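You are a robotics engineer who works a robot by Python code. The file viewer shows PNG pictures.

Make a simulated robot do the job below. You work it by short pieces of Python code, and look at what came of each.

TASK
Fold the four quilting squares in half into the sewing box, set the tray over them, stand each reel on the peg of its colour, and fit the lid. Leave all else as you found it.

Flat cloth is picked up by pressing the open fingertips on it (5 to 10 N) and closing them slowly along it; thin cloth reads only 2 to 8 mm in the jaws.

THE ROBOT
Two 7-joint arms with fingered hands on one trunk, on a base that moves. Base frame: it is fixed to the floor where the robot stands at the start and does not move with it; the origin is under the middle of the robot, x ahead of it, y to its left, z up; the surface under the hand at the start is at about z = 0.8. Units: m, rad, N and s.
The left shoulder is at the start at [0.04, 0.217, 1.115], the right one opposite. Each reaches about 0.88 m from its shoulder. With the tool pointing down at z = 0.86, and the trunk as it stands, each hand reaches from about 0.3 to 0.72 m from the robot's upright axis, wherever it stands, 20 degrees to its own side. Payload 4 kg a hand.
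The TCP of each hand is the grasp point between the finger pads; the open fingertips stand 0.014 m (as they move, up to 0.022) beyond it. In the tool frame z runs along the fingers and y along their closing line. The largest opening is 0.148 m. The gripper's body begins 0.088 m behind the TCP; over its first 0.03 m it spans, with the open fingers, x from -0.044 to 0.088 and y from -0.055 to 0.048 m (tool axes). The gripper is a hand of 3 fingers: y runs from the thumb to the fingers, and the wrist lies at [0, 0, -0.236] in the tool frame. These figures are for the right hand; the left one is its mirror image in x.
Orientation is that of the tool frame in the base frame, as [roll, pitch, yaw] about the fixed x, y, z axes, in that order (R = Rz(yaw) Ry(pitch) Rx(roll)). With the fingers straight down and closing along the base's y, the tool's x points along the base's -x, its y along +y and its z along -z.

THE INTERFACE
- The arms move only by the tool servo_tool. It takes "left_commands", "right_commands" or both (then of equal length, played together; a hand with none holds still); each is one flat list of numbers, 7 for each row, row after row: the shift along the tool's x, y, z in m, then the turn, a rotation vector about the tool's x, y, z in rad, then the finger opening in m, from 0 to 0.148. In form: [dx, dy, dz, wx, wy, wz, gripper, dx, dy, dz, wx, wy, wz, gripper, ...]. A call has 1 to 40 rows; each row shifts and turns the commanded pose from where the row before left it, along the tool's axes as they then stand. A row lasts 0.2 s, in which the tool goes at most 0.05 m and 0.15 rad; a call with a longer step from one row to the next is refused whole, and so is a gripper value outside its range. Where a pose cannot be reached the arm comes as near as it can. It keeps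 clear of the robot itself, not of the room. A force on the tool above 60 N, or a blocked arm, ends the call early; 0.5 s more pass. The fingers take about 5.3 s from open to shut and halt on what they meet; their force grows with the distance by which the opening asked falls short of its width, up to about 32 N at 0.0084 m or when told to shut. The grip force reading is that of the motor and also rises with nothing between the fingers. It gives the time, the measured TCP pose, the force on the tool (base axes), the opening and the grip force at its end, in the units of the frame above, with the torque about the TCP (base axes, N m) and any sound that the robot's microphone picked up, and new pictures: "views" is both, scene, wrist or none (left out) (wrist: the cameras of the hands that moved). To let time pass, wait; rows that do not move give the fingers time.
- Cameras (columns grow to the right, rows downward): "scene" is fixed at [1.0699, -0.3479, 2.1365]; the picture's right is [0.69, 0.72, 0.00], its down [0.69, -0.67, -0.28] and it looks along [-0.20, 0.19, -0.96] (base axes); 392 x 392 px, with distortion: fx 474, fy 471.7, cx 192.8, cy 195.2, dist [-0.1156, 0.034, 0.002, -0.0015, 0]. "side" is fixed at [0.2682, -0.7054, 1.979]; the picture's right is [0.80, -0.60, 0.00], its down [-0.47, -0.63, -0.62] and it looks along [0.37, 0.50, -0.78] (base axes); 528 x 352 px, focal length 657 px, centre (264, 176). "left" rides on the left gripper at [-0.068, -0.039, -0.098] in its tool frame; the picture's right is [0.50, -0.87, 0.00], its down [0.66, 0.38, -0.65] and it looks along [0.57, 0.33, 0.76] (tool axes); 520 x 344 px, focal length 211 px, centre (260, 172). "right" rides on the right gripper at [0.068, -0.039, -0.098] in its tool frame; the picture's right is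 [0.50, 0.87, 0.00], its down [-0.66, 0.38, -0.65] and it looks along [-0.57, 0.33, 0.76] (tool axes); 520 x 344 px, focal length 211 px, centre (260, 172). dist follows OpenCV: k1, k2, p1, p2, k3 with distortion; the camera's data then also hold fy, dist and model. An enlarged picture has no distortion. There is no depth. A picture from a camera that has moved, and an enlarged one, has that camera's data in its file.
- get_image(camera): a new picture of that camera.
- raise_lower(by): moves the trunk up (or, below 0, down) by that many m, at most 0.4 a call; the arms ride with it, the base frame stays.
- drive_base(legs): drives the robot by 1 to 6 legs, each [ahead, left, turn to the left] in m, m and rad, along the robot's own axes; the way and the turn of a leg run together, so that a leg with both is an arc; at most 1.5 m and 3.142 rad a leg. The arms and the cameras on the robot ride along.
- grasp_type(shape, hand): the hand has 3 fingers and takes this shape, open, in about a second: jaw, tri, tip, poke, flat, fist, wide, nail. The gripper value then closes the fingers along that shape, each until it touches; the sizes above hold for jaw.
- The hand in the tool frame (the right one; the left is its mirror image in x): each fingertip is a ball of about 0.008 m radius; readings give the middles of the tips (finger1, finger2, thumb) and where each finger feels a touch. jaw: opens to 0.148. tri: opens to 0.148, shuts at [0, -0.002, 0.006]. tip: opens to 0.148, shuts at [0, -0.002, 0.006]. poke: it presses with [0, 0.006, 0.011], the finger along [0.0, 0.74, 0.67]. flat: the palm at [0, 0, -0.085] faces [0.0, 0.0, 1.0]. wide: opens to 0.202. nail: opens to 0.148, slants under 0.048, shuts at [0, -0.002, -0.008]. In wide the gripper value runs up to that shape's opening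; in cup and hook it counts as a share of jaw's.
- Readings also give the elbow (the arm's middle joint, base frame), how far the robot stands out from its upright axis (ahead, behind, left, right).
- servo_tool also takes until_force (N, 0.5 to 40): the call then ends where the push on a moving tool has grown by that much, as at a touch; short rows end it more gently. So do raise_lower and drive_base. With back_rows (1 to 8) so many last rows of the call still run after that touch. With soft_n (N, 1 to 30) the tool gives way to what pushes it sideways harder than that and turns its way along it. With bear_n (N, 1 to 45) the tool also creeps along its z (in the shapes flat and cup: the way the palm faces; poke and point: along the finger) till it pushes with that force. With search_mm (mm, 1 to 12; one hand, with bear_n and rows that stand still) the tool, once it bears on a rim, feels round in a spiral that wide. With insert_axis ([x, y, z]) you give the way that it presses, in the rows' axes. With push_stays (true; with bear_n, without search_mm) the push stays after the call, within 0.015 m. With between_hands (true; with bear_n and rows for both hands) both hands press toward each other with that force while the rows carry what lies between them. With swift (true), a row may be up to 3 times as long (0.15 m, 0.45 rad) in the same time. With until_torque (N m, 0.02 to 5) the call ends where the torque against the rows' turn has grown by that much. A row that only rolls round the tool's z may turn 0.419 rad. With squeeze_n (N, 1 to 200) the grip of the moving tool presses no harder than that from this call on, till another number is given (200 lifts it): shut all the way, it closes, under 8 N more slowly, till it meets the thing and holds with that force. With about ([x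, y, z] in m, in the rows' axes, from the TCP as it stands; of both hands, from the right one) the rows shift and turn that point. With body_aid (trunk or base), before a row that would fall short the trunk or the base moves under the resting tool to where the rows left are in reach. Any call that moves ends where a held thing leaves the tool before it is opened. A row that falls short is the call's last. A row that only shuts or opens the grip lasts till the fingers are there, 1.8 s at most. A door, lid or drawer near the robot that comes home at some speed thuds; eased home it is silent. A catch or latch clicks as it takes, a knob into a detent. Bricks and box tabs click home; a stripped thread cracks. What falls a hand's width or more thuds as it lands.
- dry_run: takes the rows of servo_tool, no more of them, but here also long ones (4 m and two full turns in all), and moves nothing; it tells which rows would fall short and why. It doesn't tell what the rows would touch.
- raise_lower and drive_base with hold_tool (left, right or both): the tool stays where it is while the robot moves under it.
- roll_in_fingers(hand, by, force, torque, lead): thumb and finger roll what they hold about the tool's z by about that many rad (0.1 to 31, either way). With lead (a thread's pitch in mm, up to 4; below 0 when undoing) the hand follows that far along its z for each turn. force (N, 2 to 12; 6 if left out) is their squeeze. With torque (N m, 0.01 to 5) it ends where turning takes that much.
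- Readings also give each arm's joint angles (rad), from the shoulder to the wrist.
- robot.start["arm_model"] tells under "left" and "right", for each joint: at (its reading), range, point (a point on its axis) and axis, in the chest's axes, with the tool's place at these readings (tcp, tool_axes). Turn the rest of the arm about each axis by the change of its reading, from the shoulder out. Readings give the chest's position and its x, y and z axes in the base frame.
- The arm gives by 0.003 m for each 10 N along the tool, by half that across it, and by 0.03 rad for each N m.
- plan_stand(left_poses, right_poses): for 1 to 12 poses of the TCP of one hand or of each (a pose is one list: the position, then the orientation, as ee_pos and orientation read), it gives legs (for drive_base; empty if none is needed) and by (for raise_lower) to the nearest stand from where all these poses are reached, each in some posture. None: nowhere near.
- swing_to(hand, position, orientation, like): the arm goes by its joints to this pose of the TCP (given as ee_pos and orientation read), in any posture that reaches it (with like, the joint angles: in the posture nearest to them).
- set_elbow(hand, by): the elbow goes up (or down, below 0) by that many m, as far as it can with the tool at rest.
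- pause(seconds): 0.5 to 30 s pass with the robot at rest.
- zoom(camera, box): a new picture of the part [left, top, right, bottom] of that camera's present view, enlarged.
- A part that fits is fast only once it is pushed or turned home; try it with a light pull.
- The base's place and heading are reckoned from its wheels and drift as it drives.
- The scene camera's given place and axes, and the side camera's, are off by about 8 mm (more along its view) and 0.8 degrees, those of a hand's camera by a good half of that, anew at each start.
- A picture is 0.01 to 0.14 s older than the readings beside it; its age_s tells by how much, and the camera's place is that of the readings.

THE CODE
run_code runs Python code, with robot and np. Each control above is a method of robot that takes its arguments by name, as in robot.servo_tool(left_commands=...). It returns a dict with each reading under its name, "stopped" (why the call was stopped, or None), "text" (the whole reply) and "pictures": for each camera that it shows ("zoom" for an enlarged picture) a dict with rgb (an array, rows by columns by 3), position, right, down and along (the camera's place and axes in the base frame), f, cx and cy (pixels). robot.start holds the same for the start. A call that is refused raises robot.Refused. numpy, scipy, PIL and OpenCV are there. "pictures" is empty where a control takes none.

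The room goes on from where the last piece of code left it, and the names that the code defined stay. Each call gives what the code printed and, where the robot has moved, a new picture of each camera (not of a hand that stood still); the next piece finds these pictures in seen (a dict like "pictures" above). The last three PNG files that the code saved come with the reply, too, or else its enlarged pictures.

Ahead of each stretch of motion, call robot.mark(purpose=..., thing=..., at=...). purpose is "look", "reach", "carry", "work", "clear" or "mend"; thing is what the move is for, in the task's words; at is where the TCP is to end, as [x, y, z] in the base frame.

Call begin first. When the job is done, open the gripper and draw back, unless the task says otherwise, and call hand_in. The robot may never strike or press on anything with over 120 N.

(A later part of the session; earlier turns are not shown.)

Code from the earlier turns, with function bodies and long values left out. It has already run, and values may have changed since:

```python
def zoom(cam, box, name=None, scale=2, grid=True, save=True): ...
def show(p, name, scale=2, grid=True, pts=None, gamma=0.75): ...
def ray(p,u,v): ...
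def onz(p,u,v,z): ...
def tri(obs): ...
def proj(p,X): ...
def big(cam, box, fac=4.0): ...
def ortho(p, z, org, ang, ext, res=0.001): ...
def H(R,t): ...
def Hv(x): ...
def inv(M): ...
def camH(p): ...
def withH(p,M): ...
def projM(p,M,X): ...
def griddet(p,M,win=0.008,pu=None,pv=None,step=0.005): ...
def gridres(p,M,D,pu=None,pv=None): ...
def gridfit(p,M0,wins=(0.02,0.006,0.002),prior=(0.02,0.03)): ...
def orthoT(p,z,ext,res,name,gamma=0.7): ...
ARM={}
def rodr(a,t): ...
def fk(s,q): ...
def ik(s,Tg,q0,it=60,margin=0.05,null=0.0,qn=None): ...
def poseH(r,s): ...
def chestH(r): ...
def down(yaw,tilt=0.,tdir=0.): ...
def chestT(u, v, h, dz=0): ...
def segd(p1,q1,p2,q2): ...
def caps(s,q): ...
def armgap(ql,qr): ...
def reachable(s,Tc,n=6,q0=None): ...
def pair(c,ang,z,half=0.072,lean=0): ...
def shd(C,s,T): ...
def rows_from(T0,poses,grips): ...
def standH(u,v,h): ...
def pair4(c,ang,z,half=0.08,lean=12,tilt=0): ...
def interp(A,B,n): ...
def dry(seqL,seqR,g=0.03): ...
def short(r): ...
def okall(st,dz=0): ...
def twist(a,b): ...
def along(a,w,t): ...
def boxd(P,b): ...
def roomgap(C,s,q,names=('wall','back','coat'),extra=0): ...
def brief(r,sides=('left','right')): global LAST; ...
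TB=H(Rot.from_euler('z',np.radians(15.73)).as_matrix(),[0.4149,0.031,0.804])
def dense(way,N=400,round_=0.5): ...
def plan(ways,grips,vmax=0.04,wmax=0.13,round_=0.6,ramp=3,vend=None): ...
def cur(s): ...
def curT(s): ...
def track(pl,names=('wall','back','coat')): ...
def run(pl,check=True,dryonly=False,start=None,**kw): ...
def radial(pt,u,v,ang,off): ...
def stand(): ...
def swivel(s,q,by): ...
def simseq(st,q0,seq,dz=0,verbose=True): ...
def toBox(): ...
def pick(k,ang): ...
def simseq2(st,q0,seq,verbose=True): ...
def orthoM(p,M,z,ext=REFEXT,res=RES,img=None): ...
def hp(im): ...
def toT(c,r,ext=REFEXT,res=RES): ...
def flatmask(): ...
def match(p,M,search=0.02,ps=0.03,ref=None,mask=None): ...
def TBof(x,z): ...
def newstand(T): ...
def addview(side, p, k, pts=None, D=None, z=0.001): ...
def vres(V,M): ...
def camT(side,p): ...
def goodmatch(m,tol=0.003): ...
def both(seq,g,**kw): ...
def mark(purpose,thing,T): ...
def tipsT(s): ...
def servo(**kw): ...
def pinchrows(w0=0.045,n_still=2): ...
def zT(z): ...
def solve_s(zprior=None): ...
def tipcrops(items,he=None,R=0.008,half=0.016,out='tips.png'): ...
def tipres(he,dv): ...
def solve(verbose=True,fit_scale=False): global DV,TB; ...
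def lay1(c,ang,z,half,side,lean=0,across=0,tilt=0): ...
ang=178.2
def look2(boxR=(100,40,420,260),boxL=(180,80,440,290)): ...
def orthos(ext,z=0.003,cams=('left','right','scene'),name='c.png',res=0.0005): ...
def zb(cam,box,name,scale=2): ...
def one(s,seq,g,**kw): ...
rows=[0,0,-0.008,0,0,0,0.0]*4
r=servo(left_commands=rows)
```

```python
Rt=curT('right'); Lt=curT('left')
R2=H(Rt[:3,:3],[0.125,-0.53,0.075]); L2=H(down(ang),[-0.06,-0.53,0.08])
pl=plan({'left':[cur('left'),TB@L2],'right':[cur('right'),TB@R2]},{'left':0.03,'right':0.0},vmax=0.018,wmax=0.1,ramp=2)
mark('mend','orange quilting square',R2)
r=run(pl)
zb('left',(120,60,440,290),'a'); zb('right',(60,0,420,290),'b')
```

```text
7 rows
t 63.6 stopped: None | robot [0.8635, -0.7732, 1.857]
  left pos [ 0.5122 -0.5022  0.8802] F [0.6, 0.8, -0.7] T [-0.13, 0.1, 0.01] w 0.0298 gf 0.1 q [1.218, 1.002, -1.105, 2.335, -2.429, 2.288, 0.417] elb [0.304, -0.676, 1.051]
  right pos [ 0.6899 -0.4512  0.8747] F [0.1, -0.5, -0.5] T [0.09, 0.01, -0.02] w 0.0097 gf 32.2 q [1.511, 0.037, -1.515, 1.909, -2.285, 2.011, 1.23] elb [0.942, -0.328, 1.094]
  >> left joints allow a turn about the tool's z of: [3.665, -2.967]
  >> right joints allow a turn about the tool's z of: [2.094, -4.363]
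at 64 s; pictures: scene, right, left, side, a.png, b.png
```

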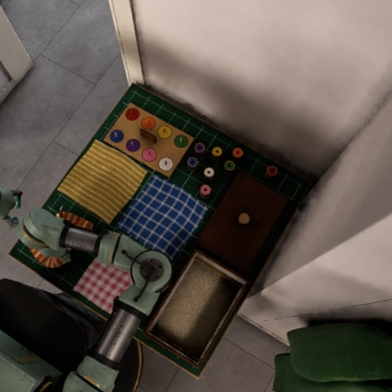

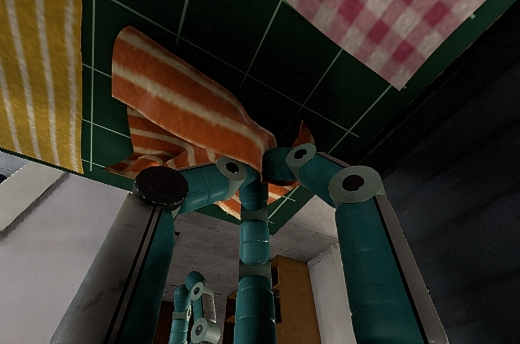

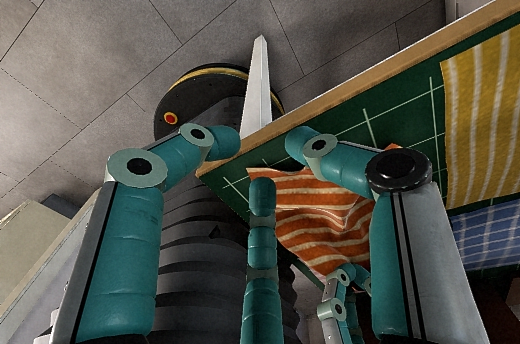

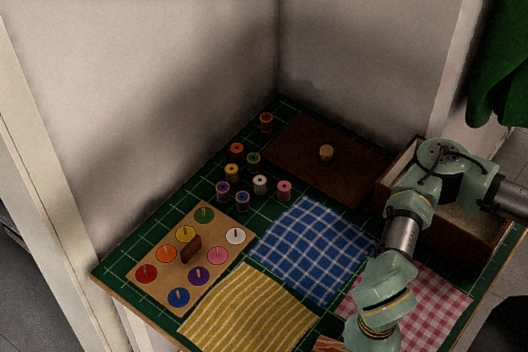

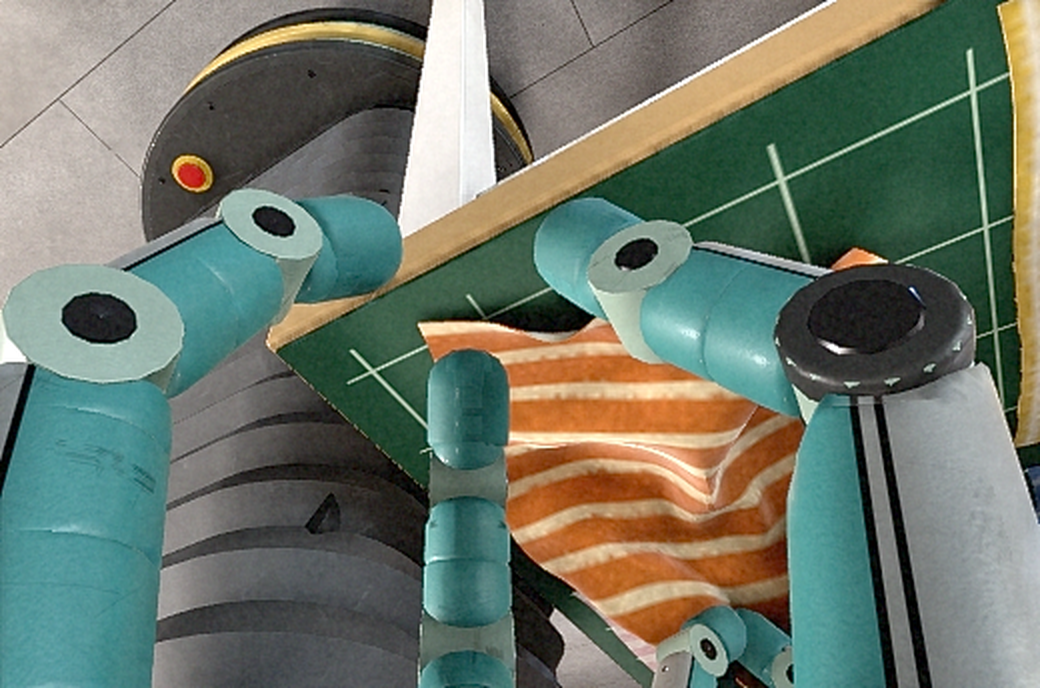

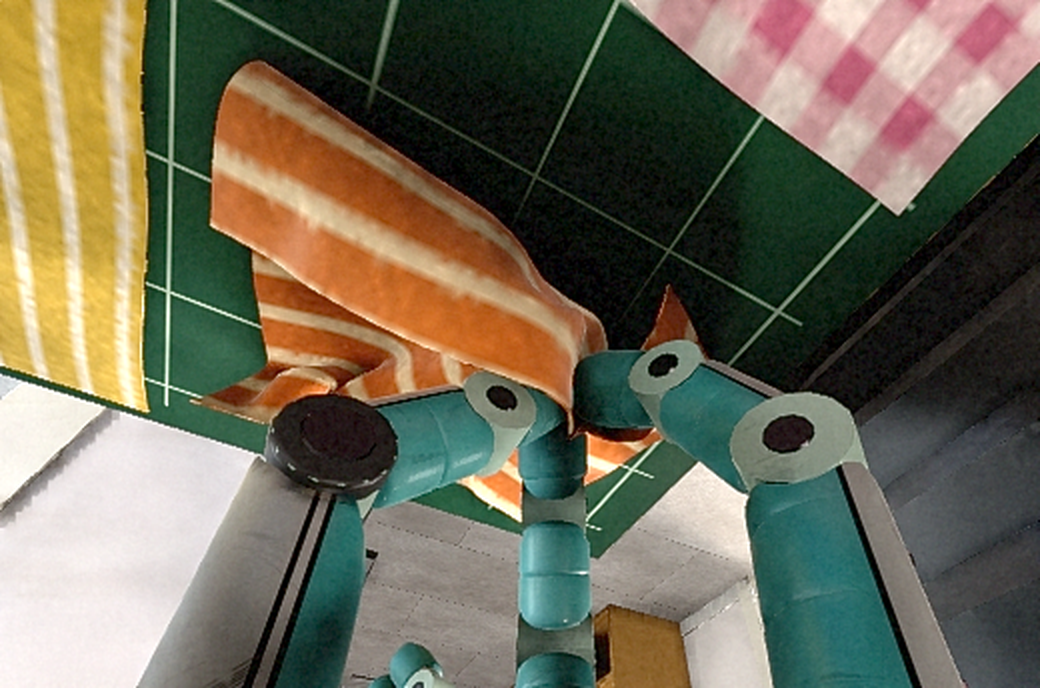

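```python
R2=H(Rt[:3,:3],[0.11,-0.525,0.205]); L2=H(down(ang),[-0.06,-0.53,0.15])
pl=plan({'left':[cur('left'),TB@L2],'right':[cur('right'),TB@R2]},{'left':0.06,'right':0.0},vmax=0.025,wmax=0.1,ramp=2)
mark('mend','orange quilting square',R2)
r=run(pl)
zb('left',(120,100,480,344),'a'); zb('right',(60,0,420,290),'b'); zb('scene',(0,180,130,310),'c')
```

```text
7 rows
t 66.2 stopped: None | robot [0.8635, -0.7732, 1.857]
  left pos [ 0.5121 -0.5035  0.9499] F [0.3, 1.2, -0.9] T [-0.2, 0.04, -0.01] w 0.0592 gf 0.0 q [1.421, 0.988, -1.08, 2.316, -2.323, 2.431, 0.368] elb [0.303, -0.663, 1.095]
  right pos [ 0.6732 -0.451   1.0053] F [-0.4, 0.0, -0.4] T [0.01, -0.07, -0.01] w 0.0097 gf 31.7 q [1.773, -0.012, -1.365, 1.768, -2.077, 2.14, 1.11] elb [0.927, -0.342, 1.193]
  >> left joints allow a turn about the tool's z of: [3.665, -2.967]
  >> right joints allow a turn about the tool's z of: [2.269, -4.189]
at 67 s; pictures: scene, right, left, side, a.png, b.png, c.png
```

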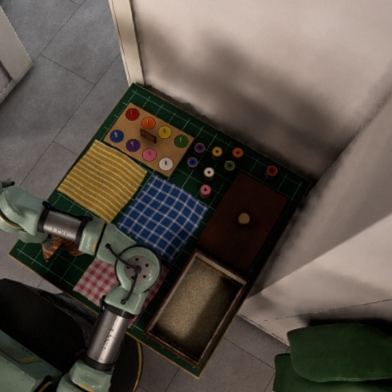

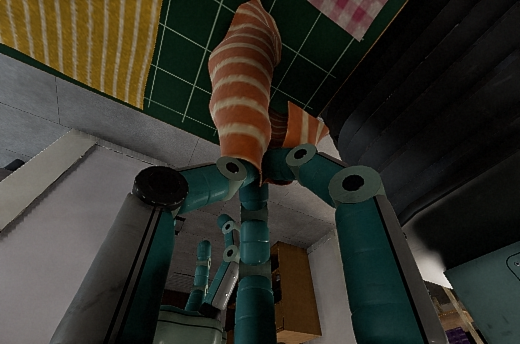

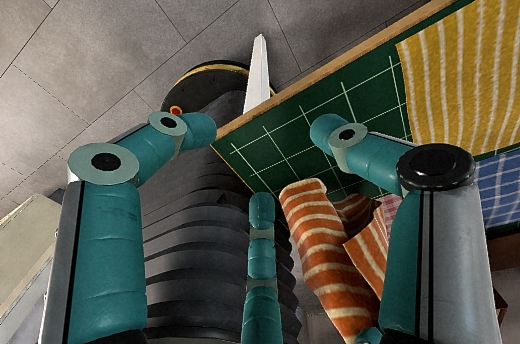

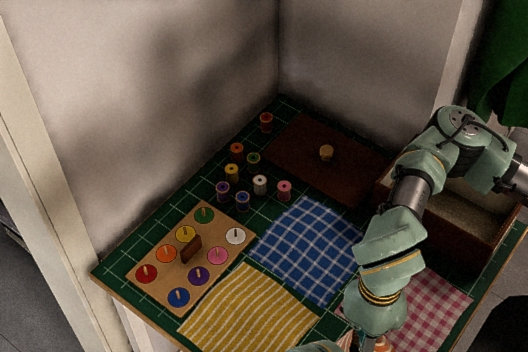

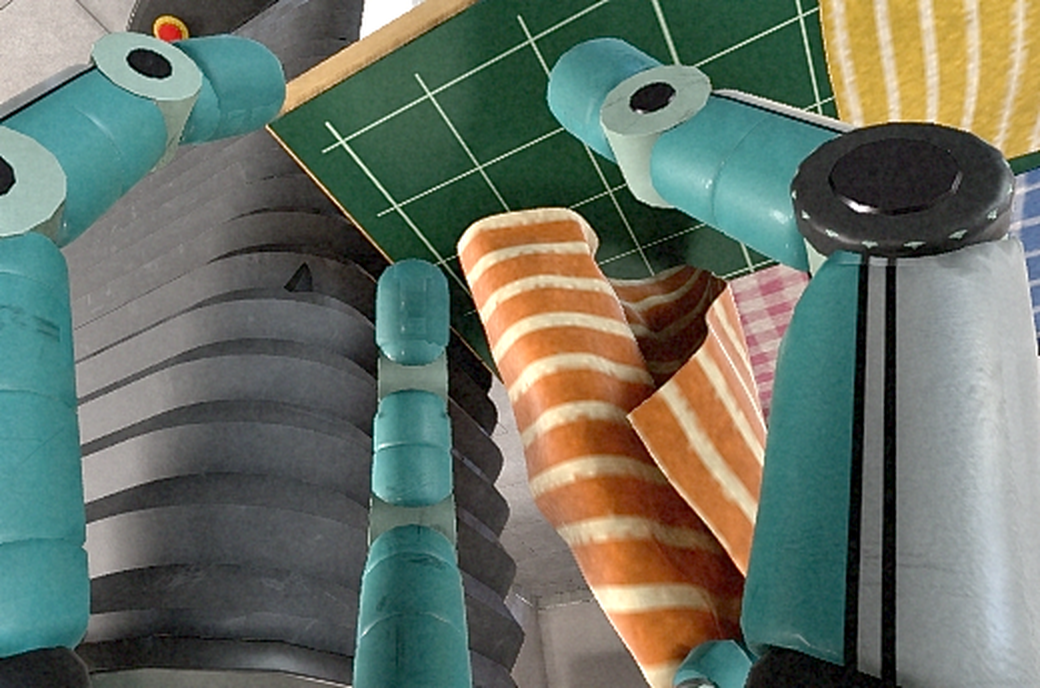

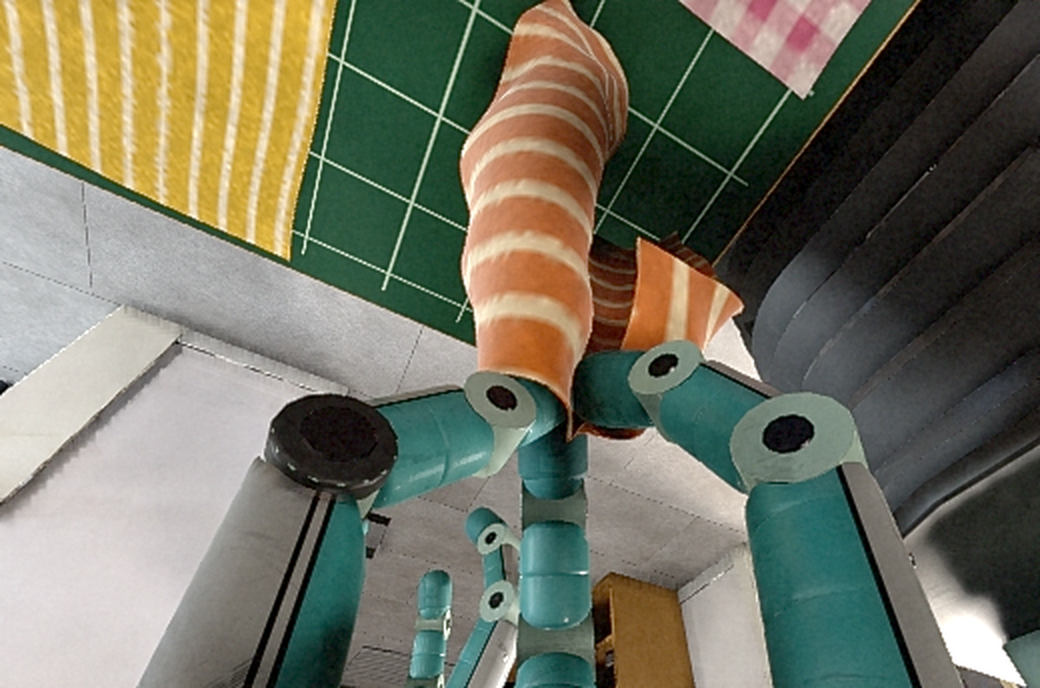

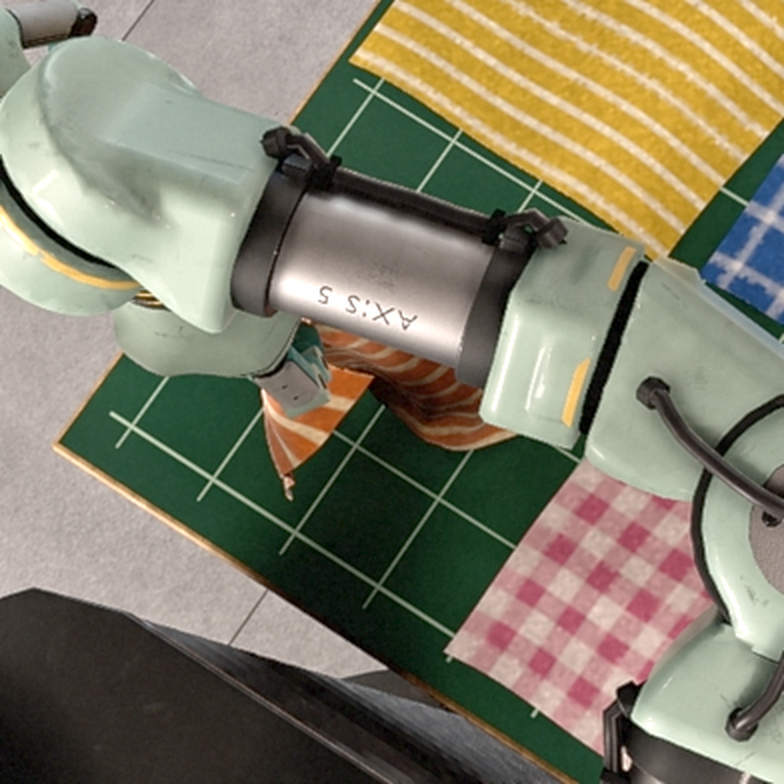

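```python
Rr=Rt[:3,:3]
Rs=[H(Rr,[0.02,-0.525,0.2]),H(Rr,[0.045,-0.525,0.15]),H(Rr,[0.11,-0.525,0.09])]
Ls=[H(down(ang),[-0.15,-0.53,0.15]),H(down(ang),[-0.13,-0.53,0.13]),H(down(ang),[-0.09,-0.53,0.11])]
pl=both(list(zip(Ls,Rs)),0.0,vmax=0.022,ramp=2,round_=0.4); pl['left']=(pl['left'][0],[0.045]*len(pl['left'][0]))
mark('mend','orange quilting square',Rs[-1])
r=run(pl)
zb('left',(120,100,480,344),'a'); zb('right',(60,0,420,290),'b'); zb('scene',(0,180,130,310),'c')
```

```text
12 rows
t 70.1 stopped: None | robot [0.8635, -0.7732, 1.857]
  left pos [ 0.4835 -0.5119  0.9093] F [0.6, 0.4, 0.0] T [-0.07, 0.08, 0.0] w 0.0444 gf 0.1 q [1.288, 1.087, -1.084, 2.314, -2.365, 2.321, 0.318] elb [0.292, -0.702, 1.074]
  right pos [ 0.6742 -0.4502  0.89  ] F [-0.4, 0.2, 0.9] T [-0.04, -0.08, 0.0] w 0.0097 gf 31.9 q [1.545, 0.0, -1.499, 1.85, -2.257, 2.019, 1.208] elb [0.928, -0.332, 1.107]
  >> left joints allow a turn about the tool's z of: [3.491, -3.142]
  >> right joints allow a turn about the tool's z of: [2.269, -4.363]
at 71 s; pictures: scene, right, left, side, a.png, b.png, c.png
```

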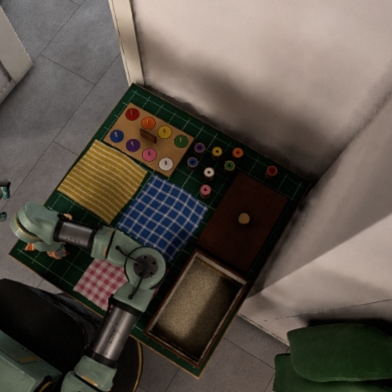

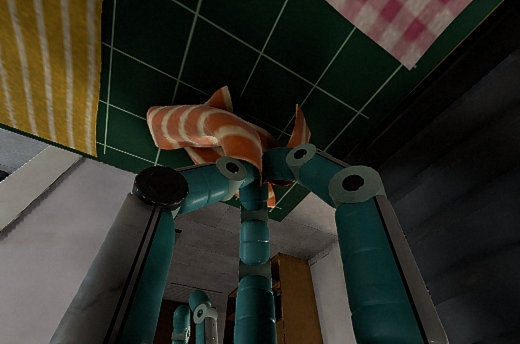

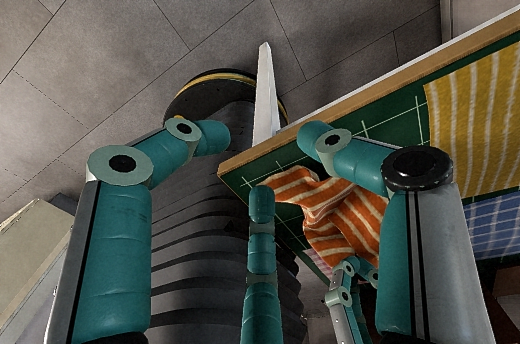

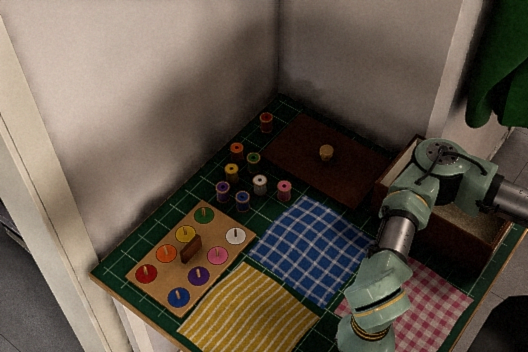

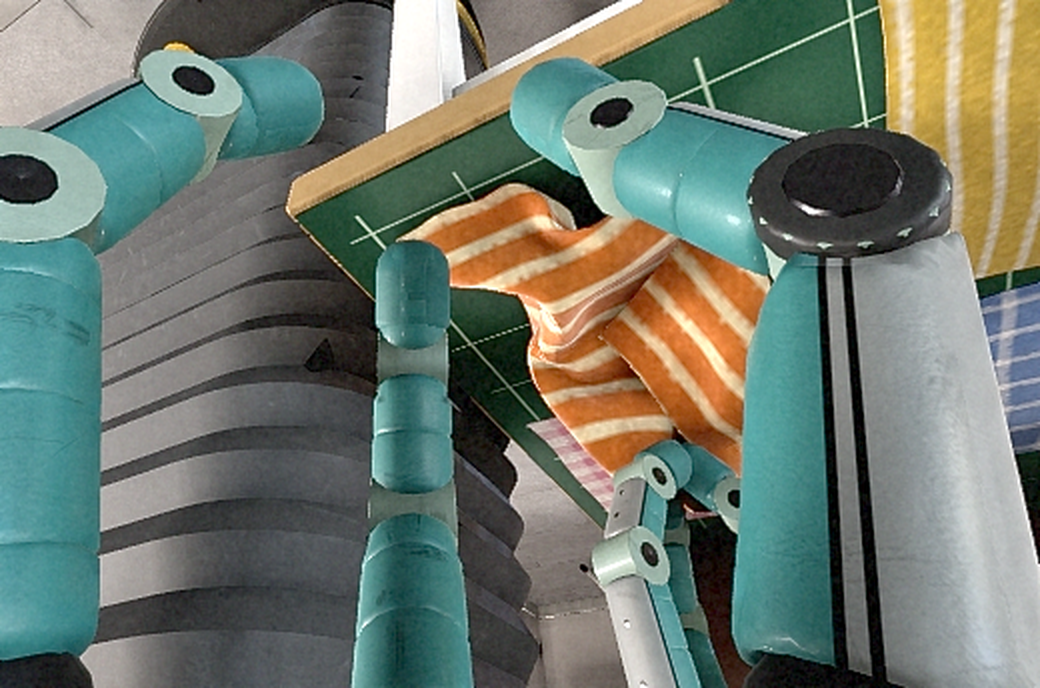

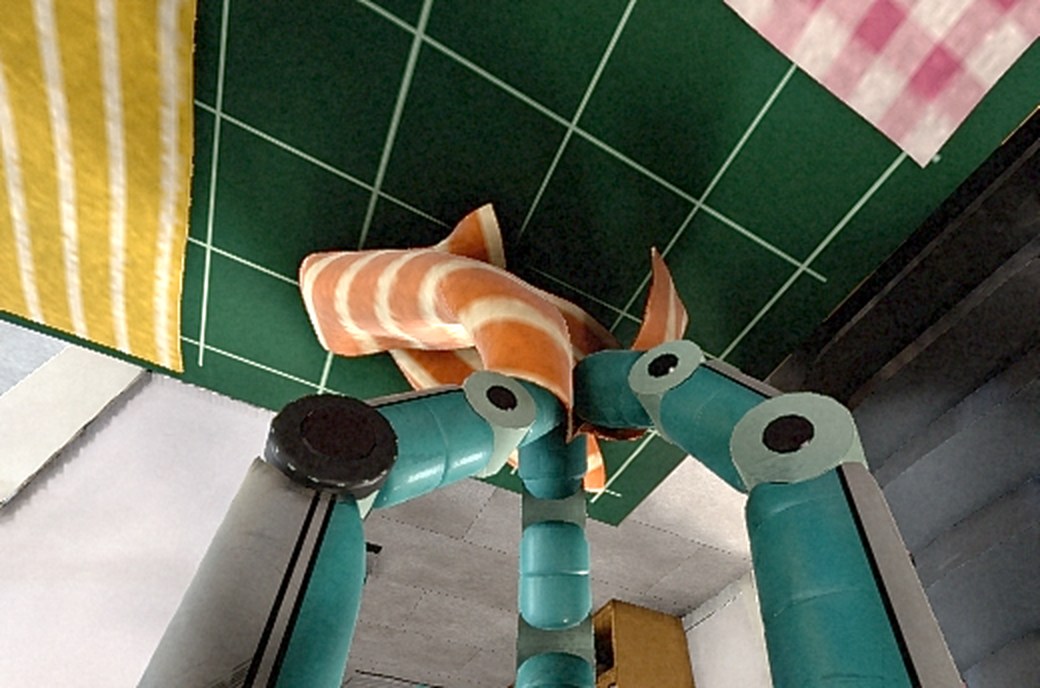

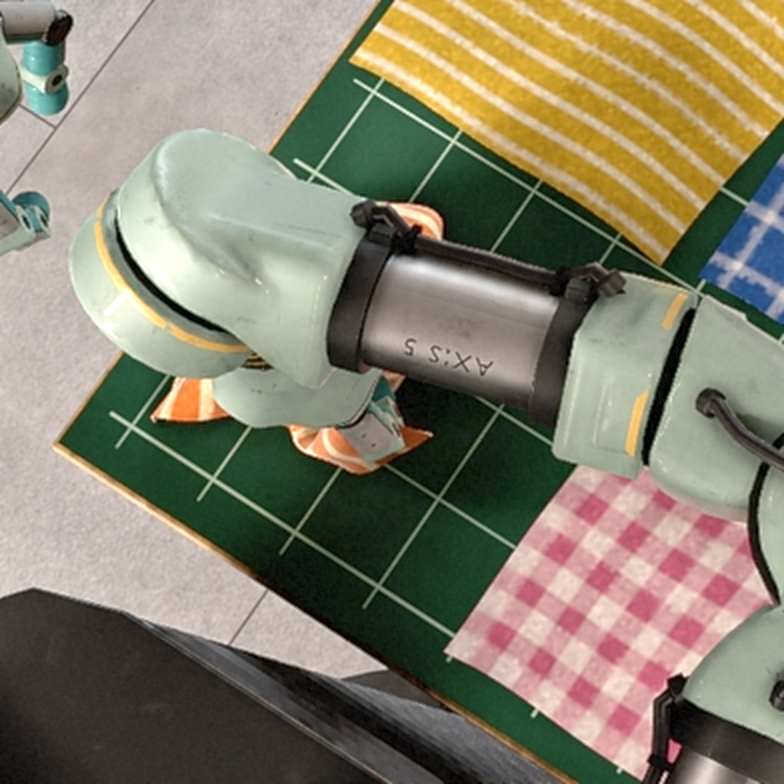

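```python
Rs=[H(Rr,[0.165,-0.525,0.045]),H(Rr,[0.185,-0.525,0.028])]
pl=one('right',Rs,0.0,vmax=0.02,ramp=2,round_=0.4)
mark('mend','orange quilting square',Rs[-1])
r=run(pl)
orthos((-0.04,0.24,-0.65,-0.38),z=0.008); zb('left',(200,130,400,290),'a'); zb('right',(60,60,420,290),'b')
```

```text
6 rows
t 72.8 stopped: None | robot [0.8635, -0.7732, 1.857]
  right pos [ 0.7459 -0.4298  0.8279] F [0.5, 0.2, -0.1] T [-0.05, 0.09, 0.0] w 0.0097 gf 32.2 q [1.436, 0.206, -1.59, 2.037, -2.344, 1.934, 1.232] elb [1.002, -0.316, 1.065]
  >> right joints allow a turn about the tool's z of: [2.094, -4.538]
at 75 s; pictures: scene, right, side, c.png, a.png, b.png
```

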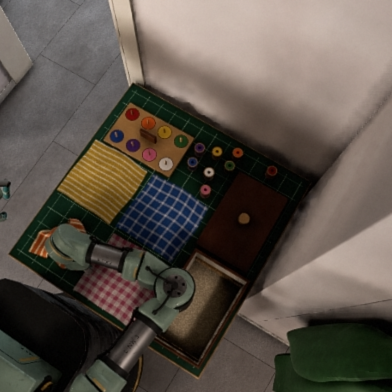

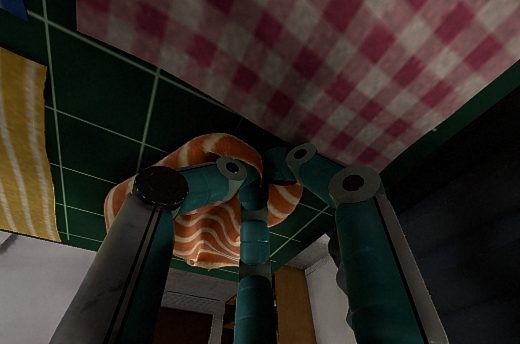

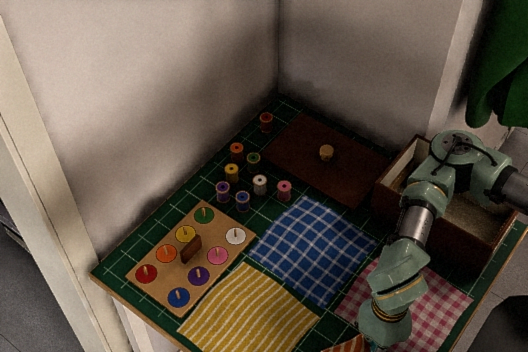

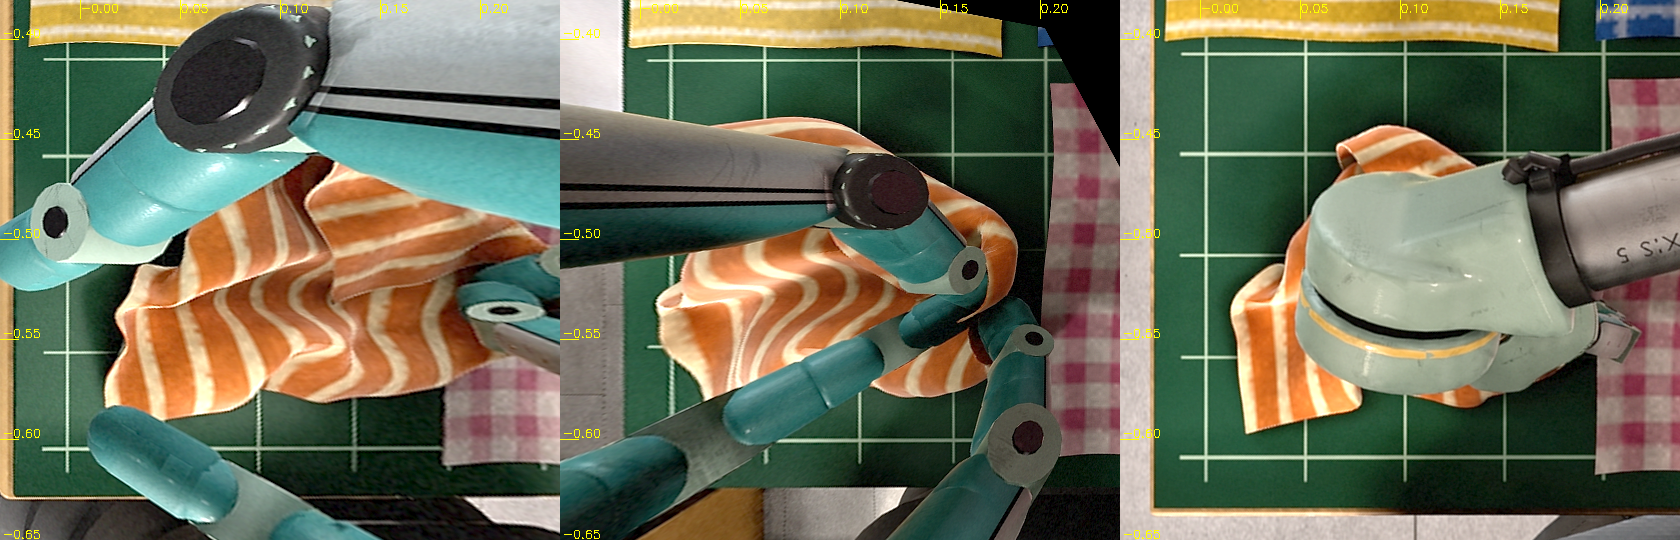

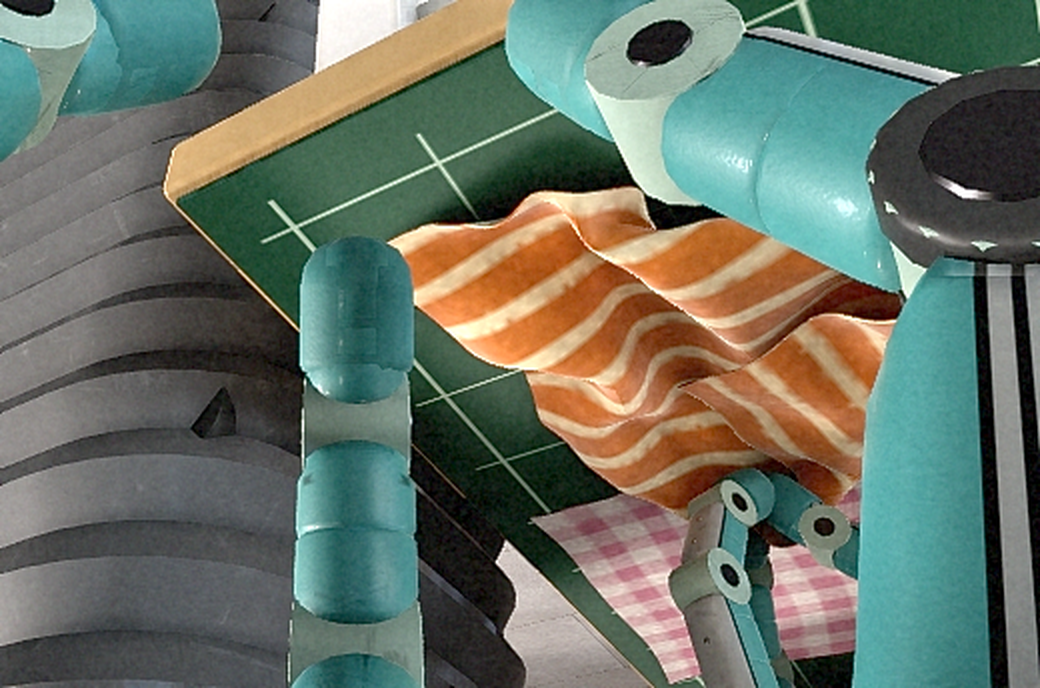

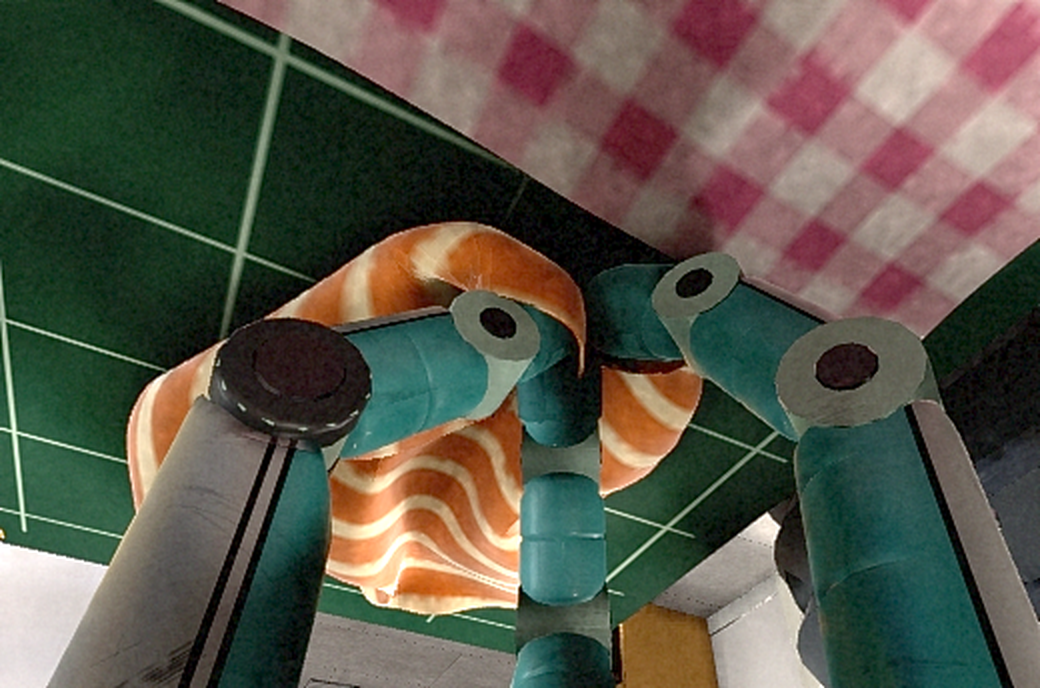

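```python
mark('mend','orange quilting square',H(Rr,[0.25,-0.53,0.12]))
r=servo(right_commands=[0,0,0,0,0,0,0.03])
Rs=[H(Rr,[0.185,-0.525,0.07]),H(Rr,[0.25,-0.53,0.13])]
pl=one('right',Rs,0.045,vmax=0.025,ramp=2,round_=0.5)
r=run(pl)
orthos((-0.04,0.24,-0.65,-0.38),z=0.008); zb('right',(60,40,340,220),'b'); zb('scene',(10,195,120,305),'a')
```

```text
t 76.3 stopped: None | robot [0.8635, -0.7732, 1.857]
  right pos [ 0.7459 -0.4296  0.828 ] F [0.5, 0.3, 0.2] T [-0.06, 0.07, 0.0] w 0.0301 gf 0.1 q [1.436, 0.206, -1.59, 2.037, -2.344, 1.936, 1.232] elb [1.002, -0.315, 1.065]
  >> right joints allow a turn about the tool's z of: [2.094, -4.538]
7 rows
t 78.2 stopped: None | robot [0.8635, -0.7732, 1.857]
  right pos [ 0.8097 -0.4168  0.9292] F [-0.3, 0.3, 0.1] T [-0.07, -0.05, -0.01] w 0.0436 gf 0.0 q [1.623, 0.384, -1.438, 2.187, -2.138, 2.047, 1.154] elb [1.067, -0.308, 1.137]
  >> right joints allow a turn about the tool's z of: [2.443, -4.363]
at 78 s; pictures: scene, right, side, c.png, b.png, a.png
```

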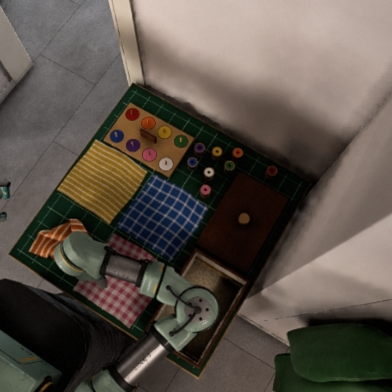

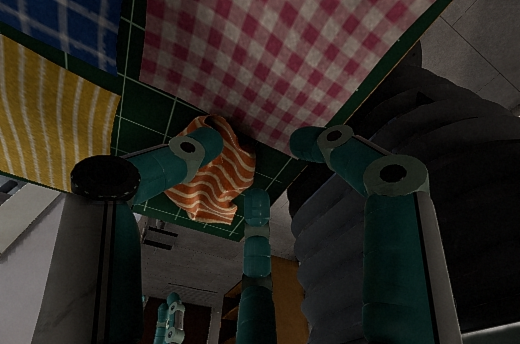

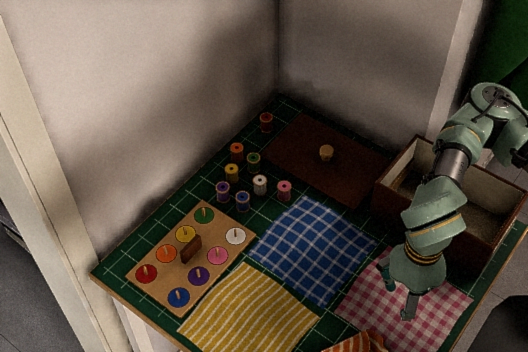

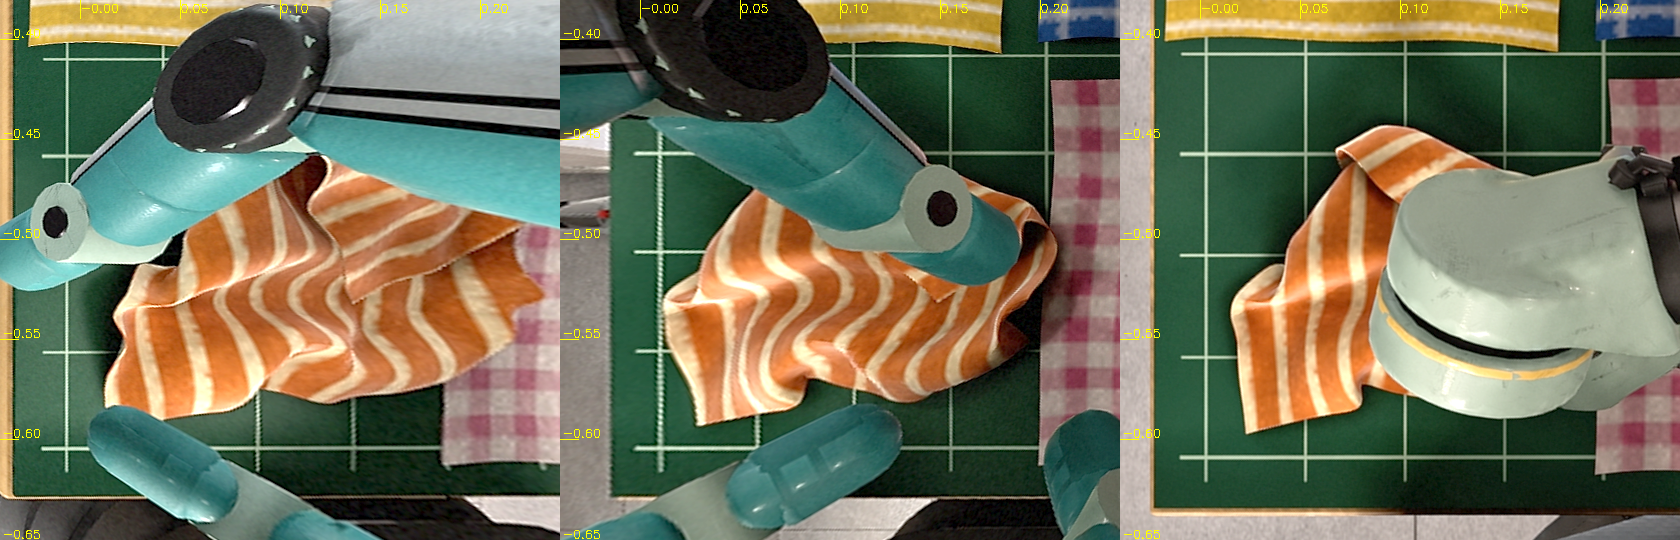

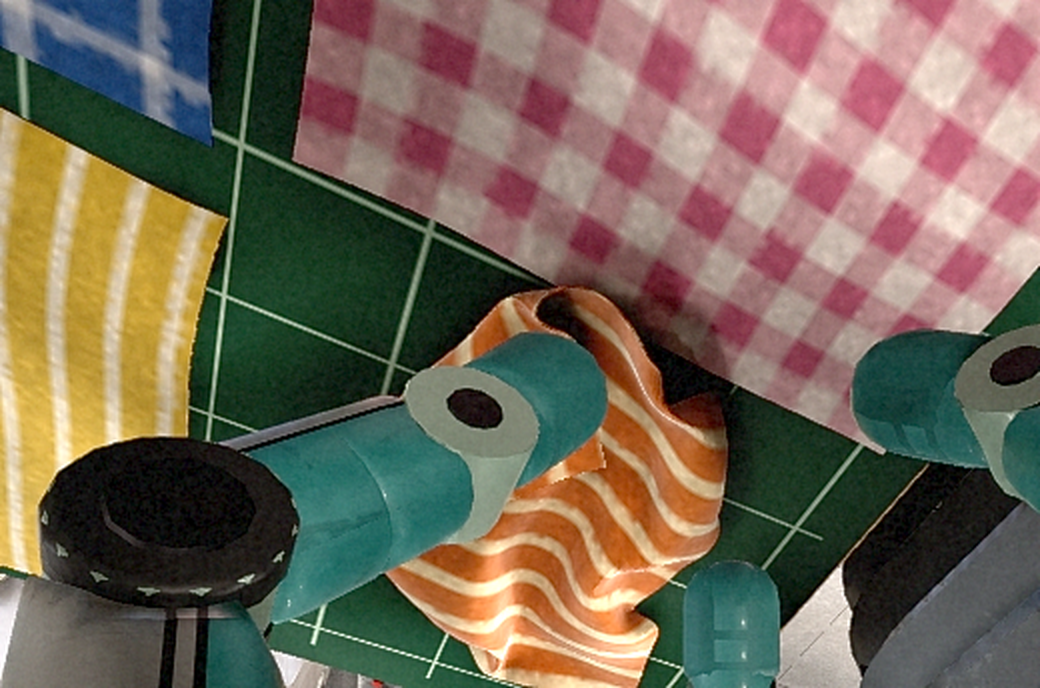

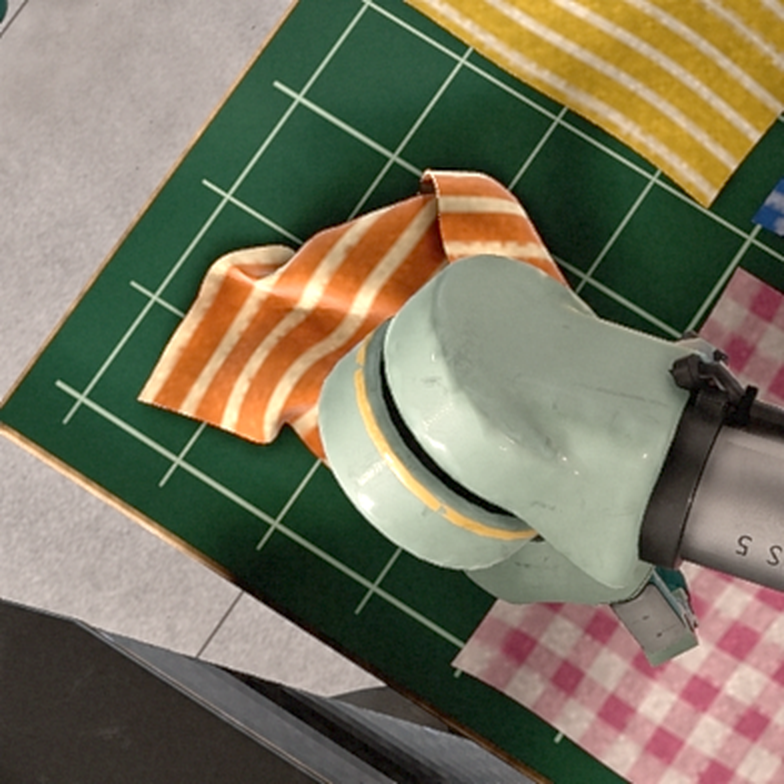

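```python
def pair1(c,ang,z,half,lean=0,across=0,tilt=0): return tuple(lay1(c,ang,z,half,s,lean,across,tilt) for s in ('left','right'))
c=(0.0838,-0.3015); ang=178.3
seq=[pair1(c,ang,0.075,0.072,lean=2,across=0.02),pair1(c,ang,0.024,0.066,across=0.0076)]
pl=both(seq,0.045,vmax=[0.04,0.03,0.015])
print(track(pl,('coat','box')))
mark('reach','yellow quilting square',seq[-1][1])
r=run(pl)
for s in ARM: print(tipsT(s))
```

```text
{'left': (array([ 1.31,  0.48, -1.27,  1.33, -2.54,  2.08,  0.06]), array([-0.16 , -0.521,  0.236]), {'coat': 0.65, 'box': 0.359}), 'right': (array([ 1.49, -0.06, -1.63,  0.93, -2.16,  1.79,  0.47]), array([ 0.366, -0.486,  0.285]), {'coat': 0.167, 'box': 0.122})}
12 rows
t 81.2 stopped: None | robot [0.8635, -0.7732, 1.857]
  left pos [ 0.5237 -0.2664  0.8246] F [-0.2, -0.3, 0.2] T [0.03, -0.03, 0.01] w 0.0444 gf 0.1 q [1.339, 0.501, -1.314, 1.367, -2.491, 2.044, 0.108] elb [0.408, -0.524, 1.045]
  right pos [ 0.6521 -0.2325  0.8244] F [0.1, -0.1, 0.4] T [0.01, 0.01, 0.02] w 0.0436 gf 0.0 q [1.503, -0.04, -1.625, 0.983, -2.166, 1.791, 0.499] elb [0.915, -0.339, 1.088]
  >> left joints allow a turn about the tool's z of: [3.316, -3.142]
  >> right joints allow a turn about the tool's z of: [2.793, -3.491]
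[[-0.0093 -0.3202  0.0189]
 [ 0.0449 -0.3222  0.0191]
 [ 0.0177 -0.2746  0.0187]]
[[ 0.1754 -0.3254  0.0183]
 [ 0.122  -0.324   0.0183]
 [ 0.1511 -0.2796  0.0187]]
at 81 s; pictures: scene, right, left, side
```

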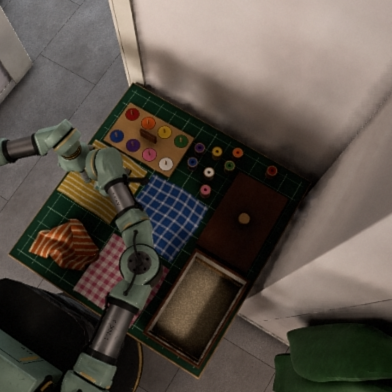

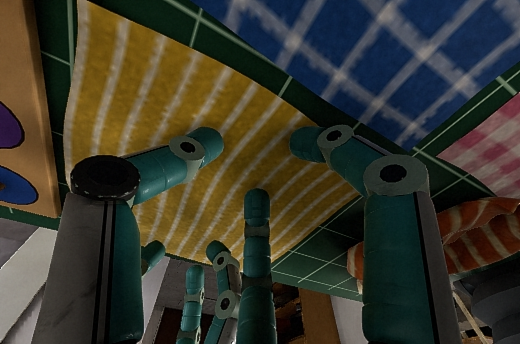

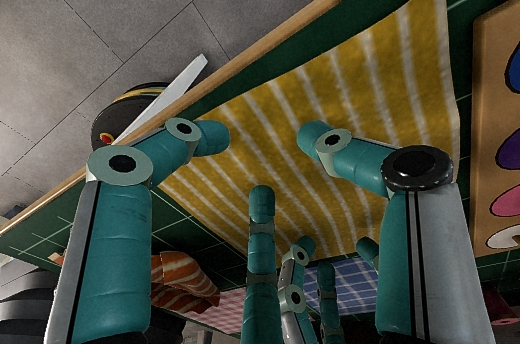

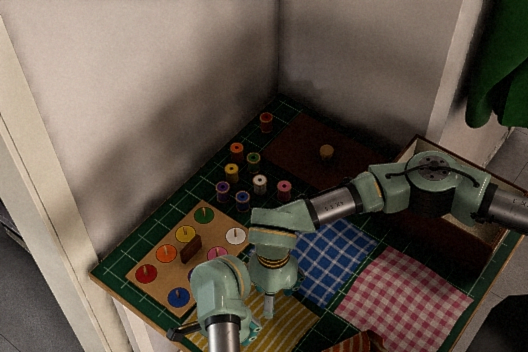

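```python
mark('work','yellow quilting square',pair1(c,ang,0.015,0.066,across=0.0076)[1])
rows=[0,0,0.003,0,0,0,0.045]*2+[0,0,0,0,0,0,0.045]*3
r=servo(left_commands=rows,right_commands=rows,bear_n=6)
for s in ARM: print(tipsT(s))
orthos((-0.04,0.24,-0.43,-0.17),z=0.001)
```

```text
t 82.5 stopped: None | robot [0.8635, -0.7732, 1.857]
  left pos [ 0.5241 -0.2668  0.8149] F [-0.3, 0.6, 7.5] T [-0.28, 0.02, 0.02] w 0.0454 gf 0.0 q [1.319, 0.497, -1.312, 1.353, -2.492, 2.023, 0.112] elb [0.4101, -0.525, 1.038]
  right pos [ 0.652  -0.2331  0.8154] F [-0.1, 0.0, 6.6] T [-0.09, -0.07, 0.03] w 0.045 gf 0.1 q [1.484, -0.045, -1.628, 0.967, -2.168, 1.773, 0.496] elb [0.913, -0.34, 1.081]
  >> left joints allow a turn about the tool's z of: [3.316, -3.142]
  >> right joints allow a turn about the tool's z of: [2.793, -3.491]
[[-0.009  -0.3207  0.0092]
 [ 0.0425 -0.3232  0.0094]
 [ 0.0189 -0.277   0.009 ]]
[[ 0.1757 -0.3253  0.01  ]
 [ 0.1217 -0.3246  0.0094]
 [ 0.1508 -0.2801  0.0097]]
at 82 s; pictures: scene, right, left, side, c.png
```

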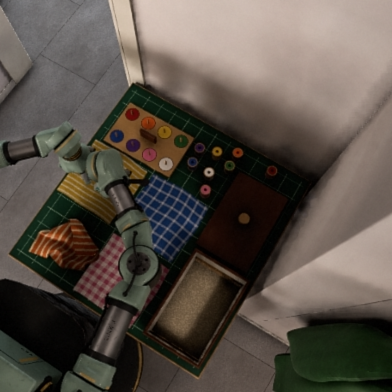

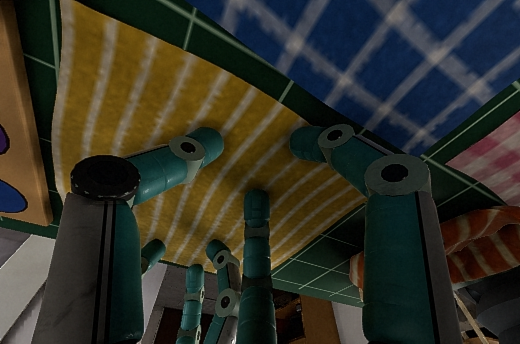

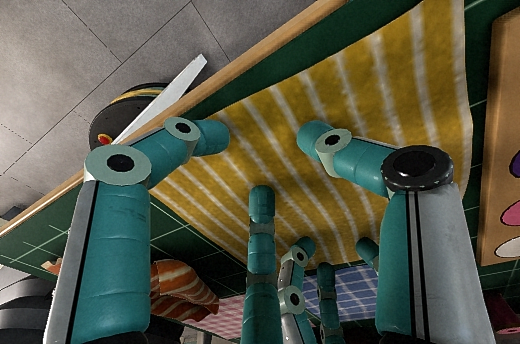

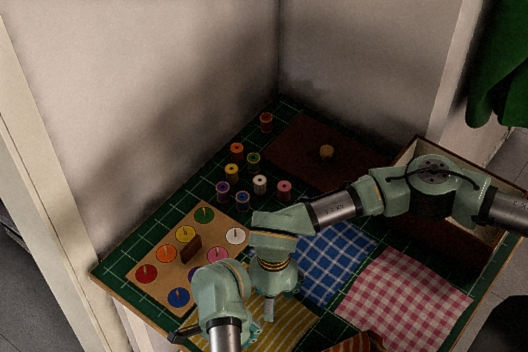

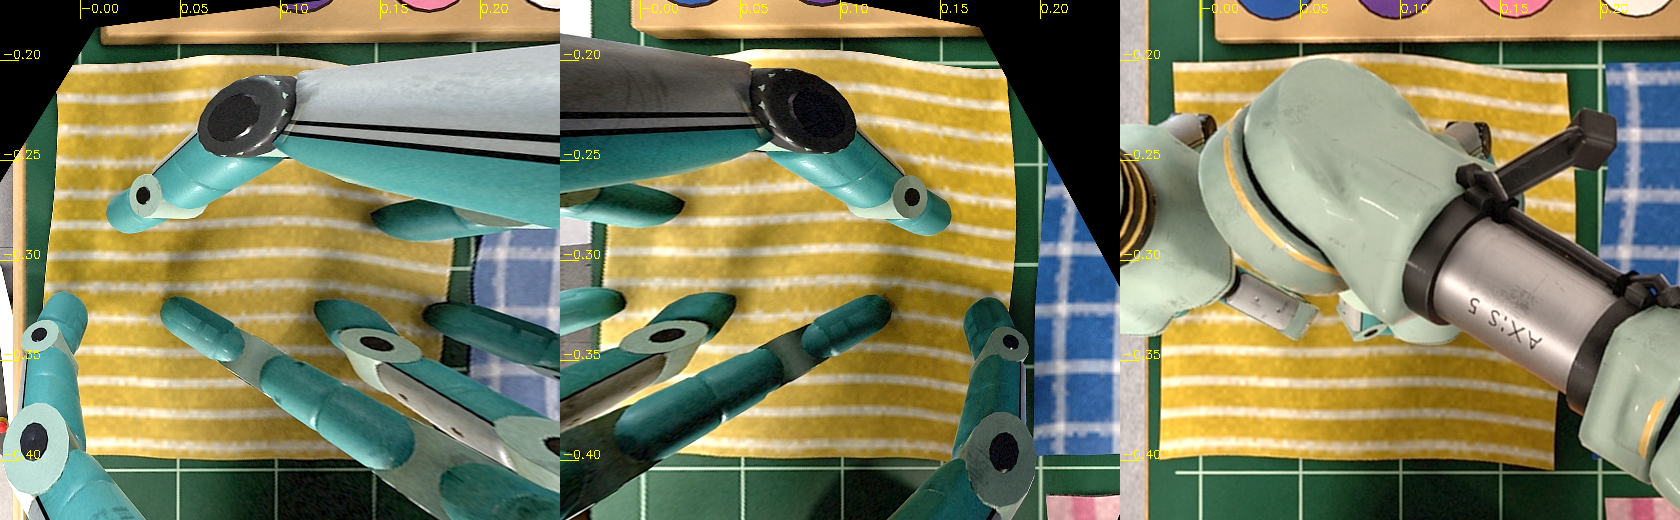

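```python
rows=[0,0,0,0,0,0,0.0]*2
r=servo(left_commands=rows,right_commands=rows,bear_n=6)
for s in ARM: print(r[s+'_fingertips'])
orthos((-0.04,0.24,-0.43,-0.17),z=0.001)
```

```text
t 85.3 stopped: stopped in row 1 (right hand): the held thing left the tool; the commanded pose is now the measured one | robot [0.8636, -0.7732, 1.857]
  left pos [ 0.5234 -0.2661  0.8142] F [0.2, 0.7, 0.6] T [-0.06, 0.12, 0.0] w 0.0107 gf 32.2 q [1.319, 0.499, -1.316, 1.354, -2.492, 2.021, 0.112] elb [0.41, -0.525, 1.039]
  right pos [ 0.6526 -0.2327  0.8153] F [0.9, -0.2, 4.5] T [-0.07, 0.08, 0.02] w 0.0 gf 0.0 q [1.485, -0.042, -1.628, 0.976, -2.169, 1.773, 0.503] elb [0.914, -0.339, 1.082]
  >> left joints allow a turn about the tool's z of: [3.316, -3.142]
  >> right joints allow a turn about the tool's z of: [2.793, -3.491]
  >> stopped in row 1 (right hand): the held thing left the tool; the commanded pose is now the measured one
[[-0.0124, 0.0081, 0.0031], [0.0098, 0.0058, 0.0008], [-0.0005, 0.0004, 0.0029]]
[[0.0137, 0.0071, 0.0051], [-0.0128, 0.0053, 0.0062], [-0.0004, 0.0008, 0.0049]]
at 86 s; pictures: scene, right, left, side, c.png
```

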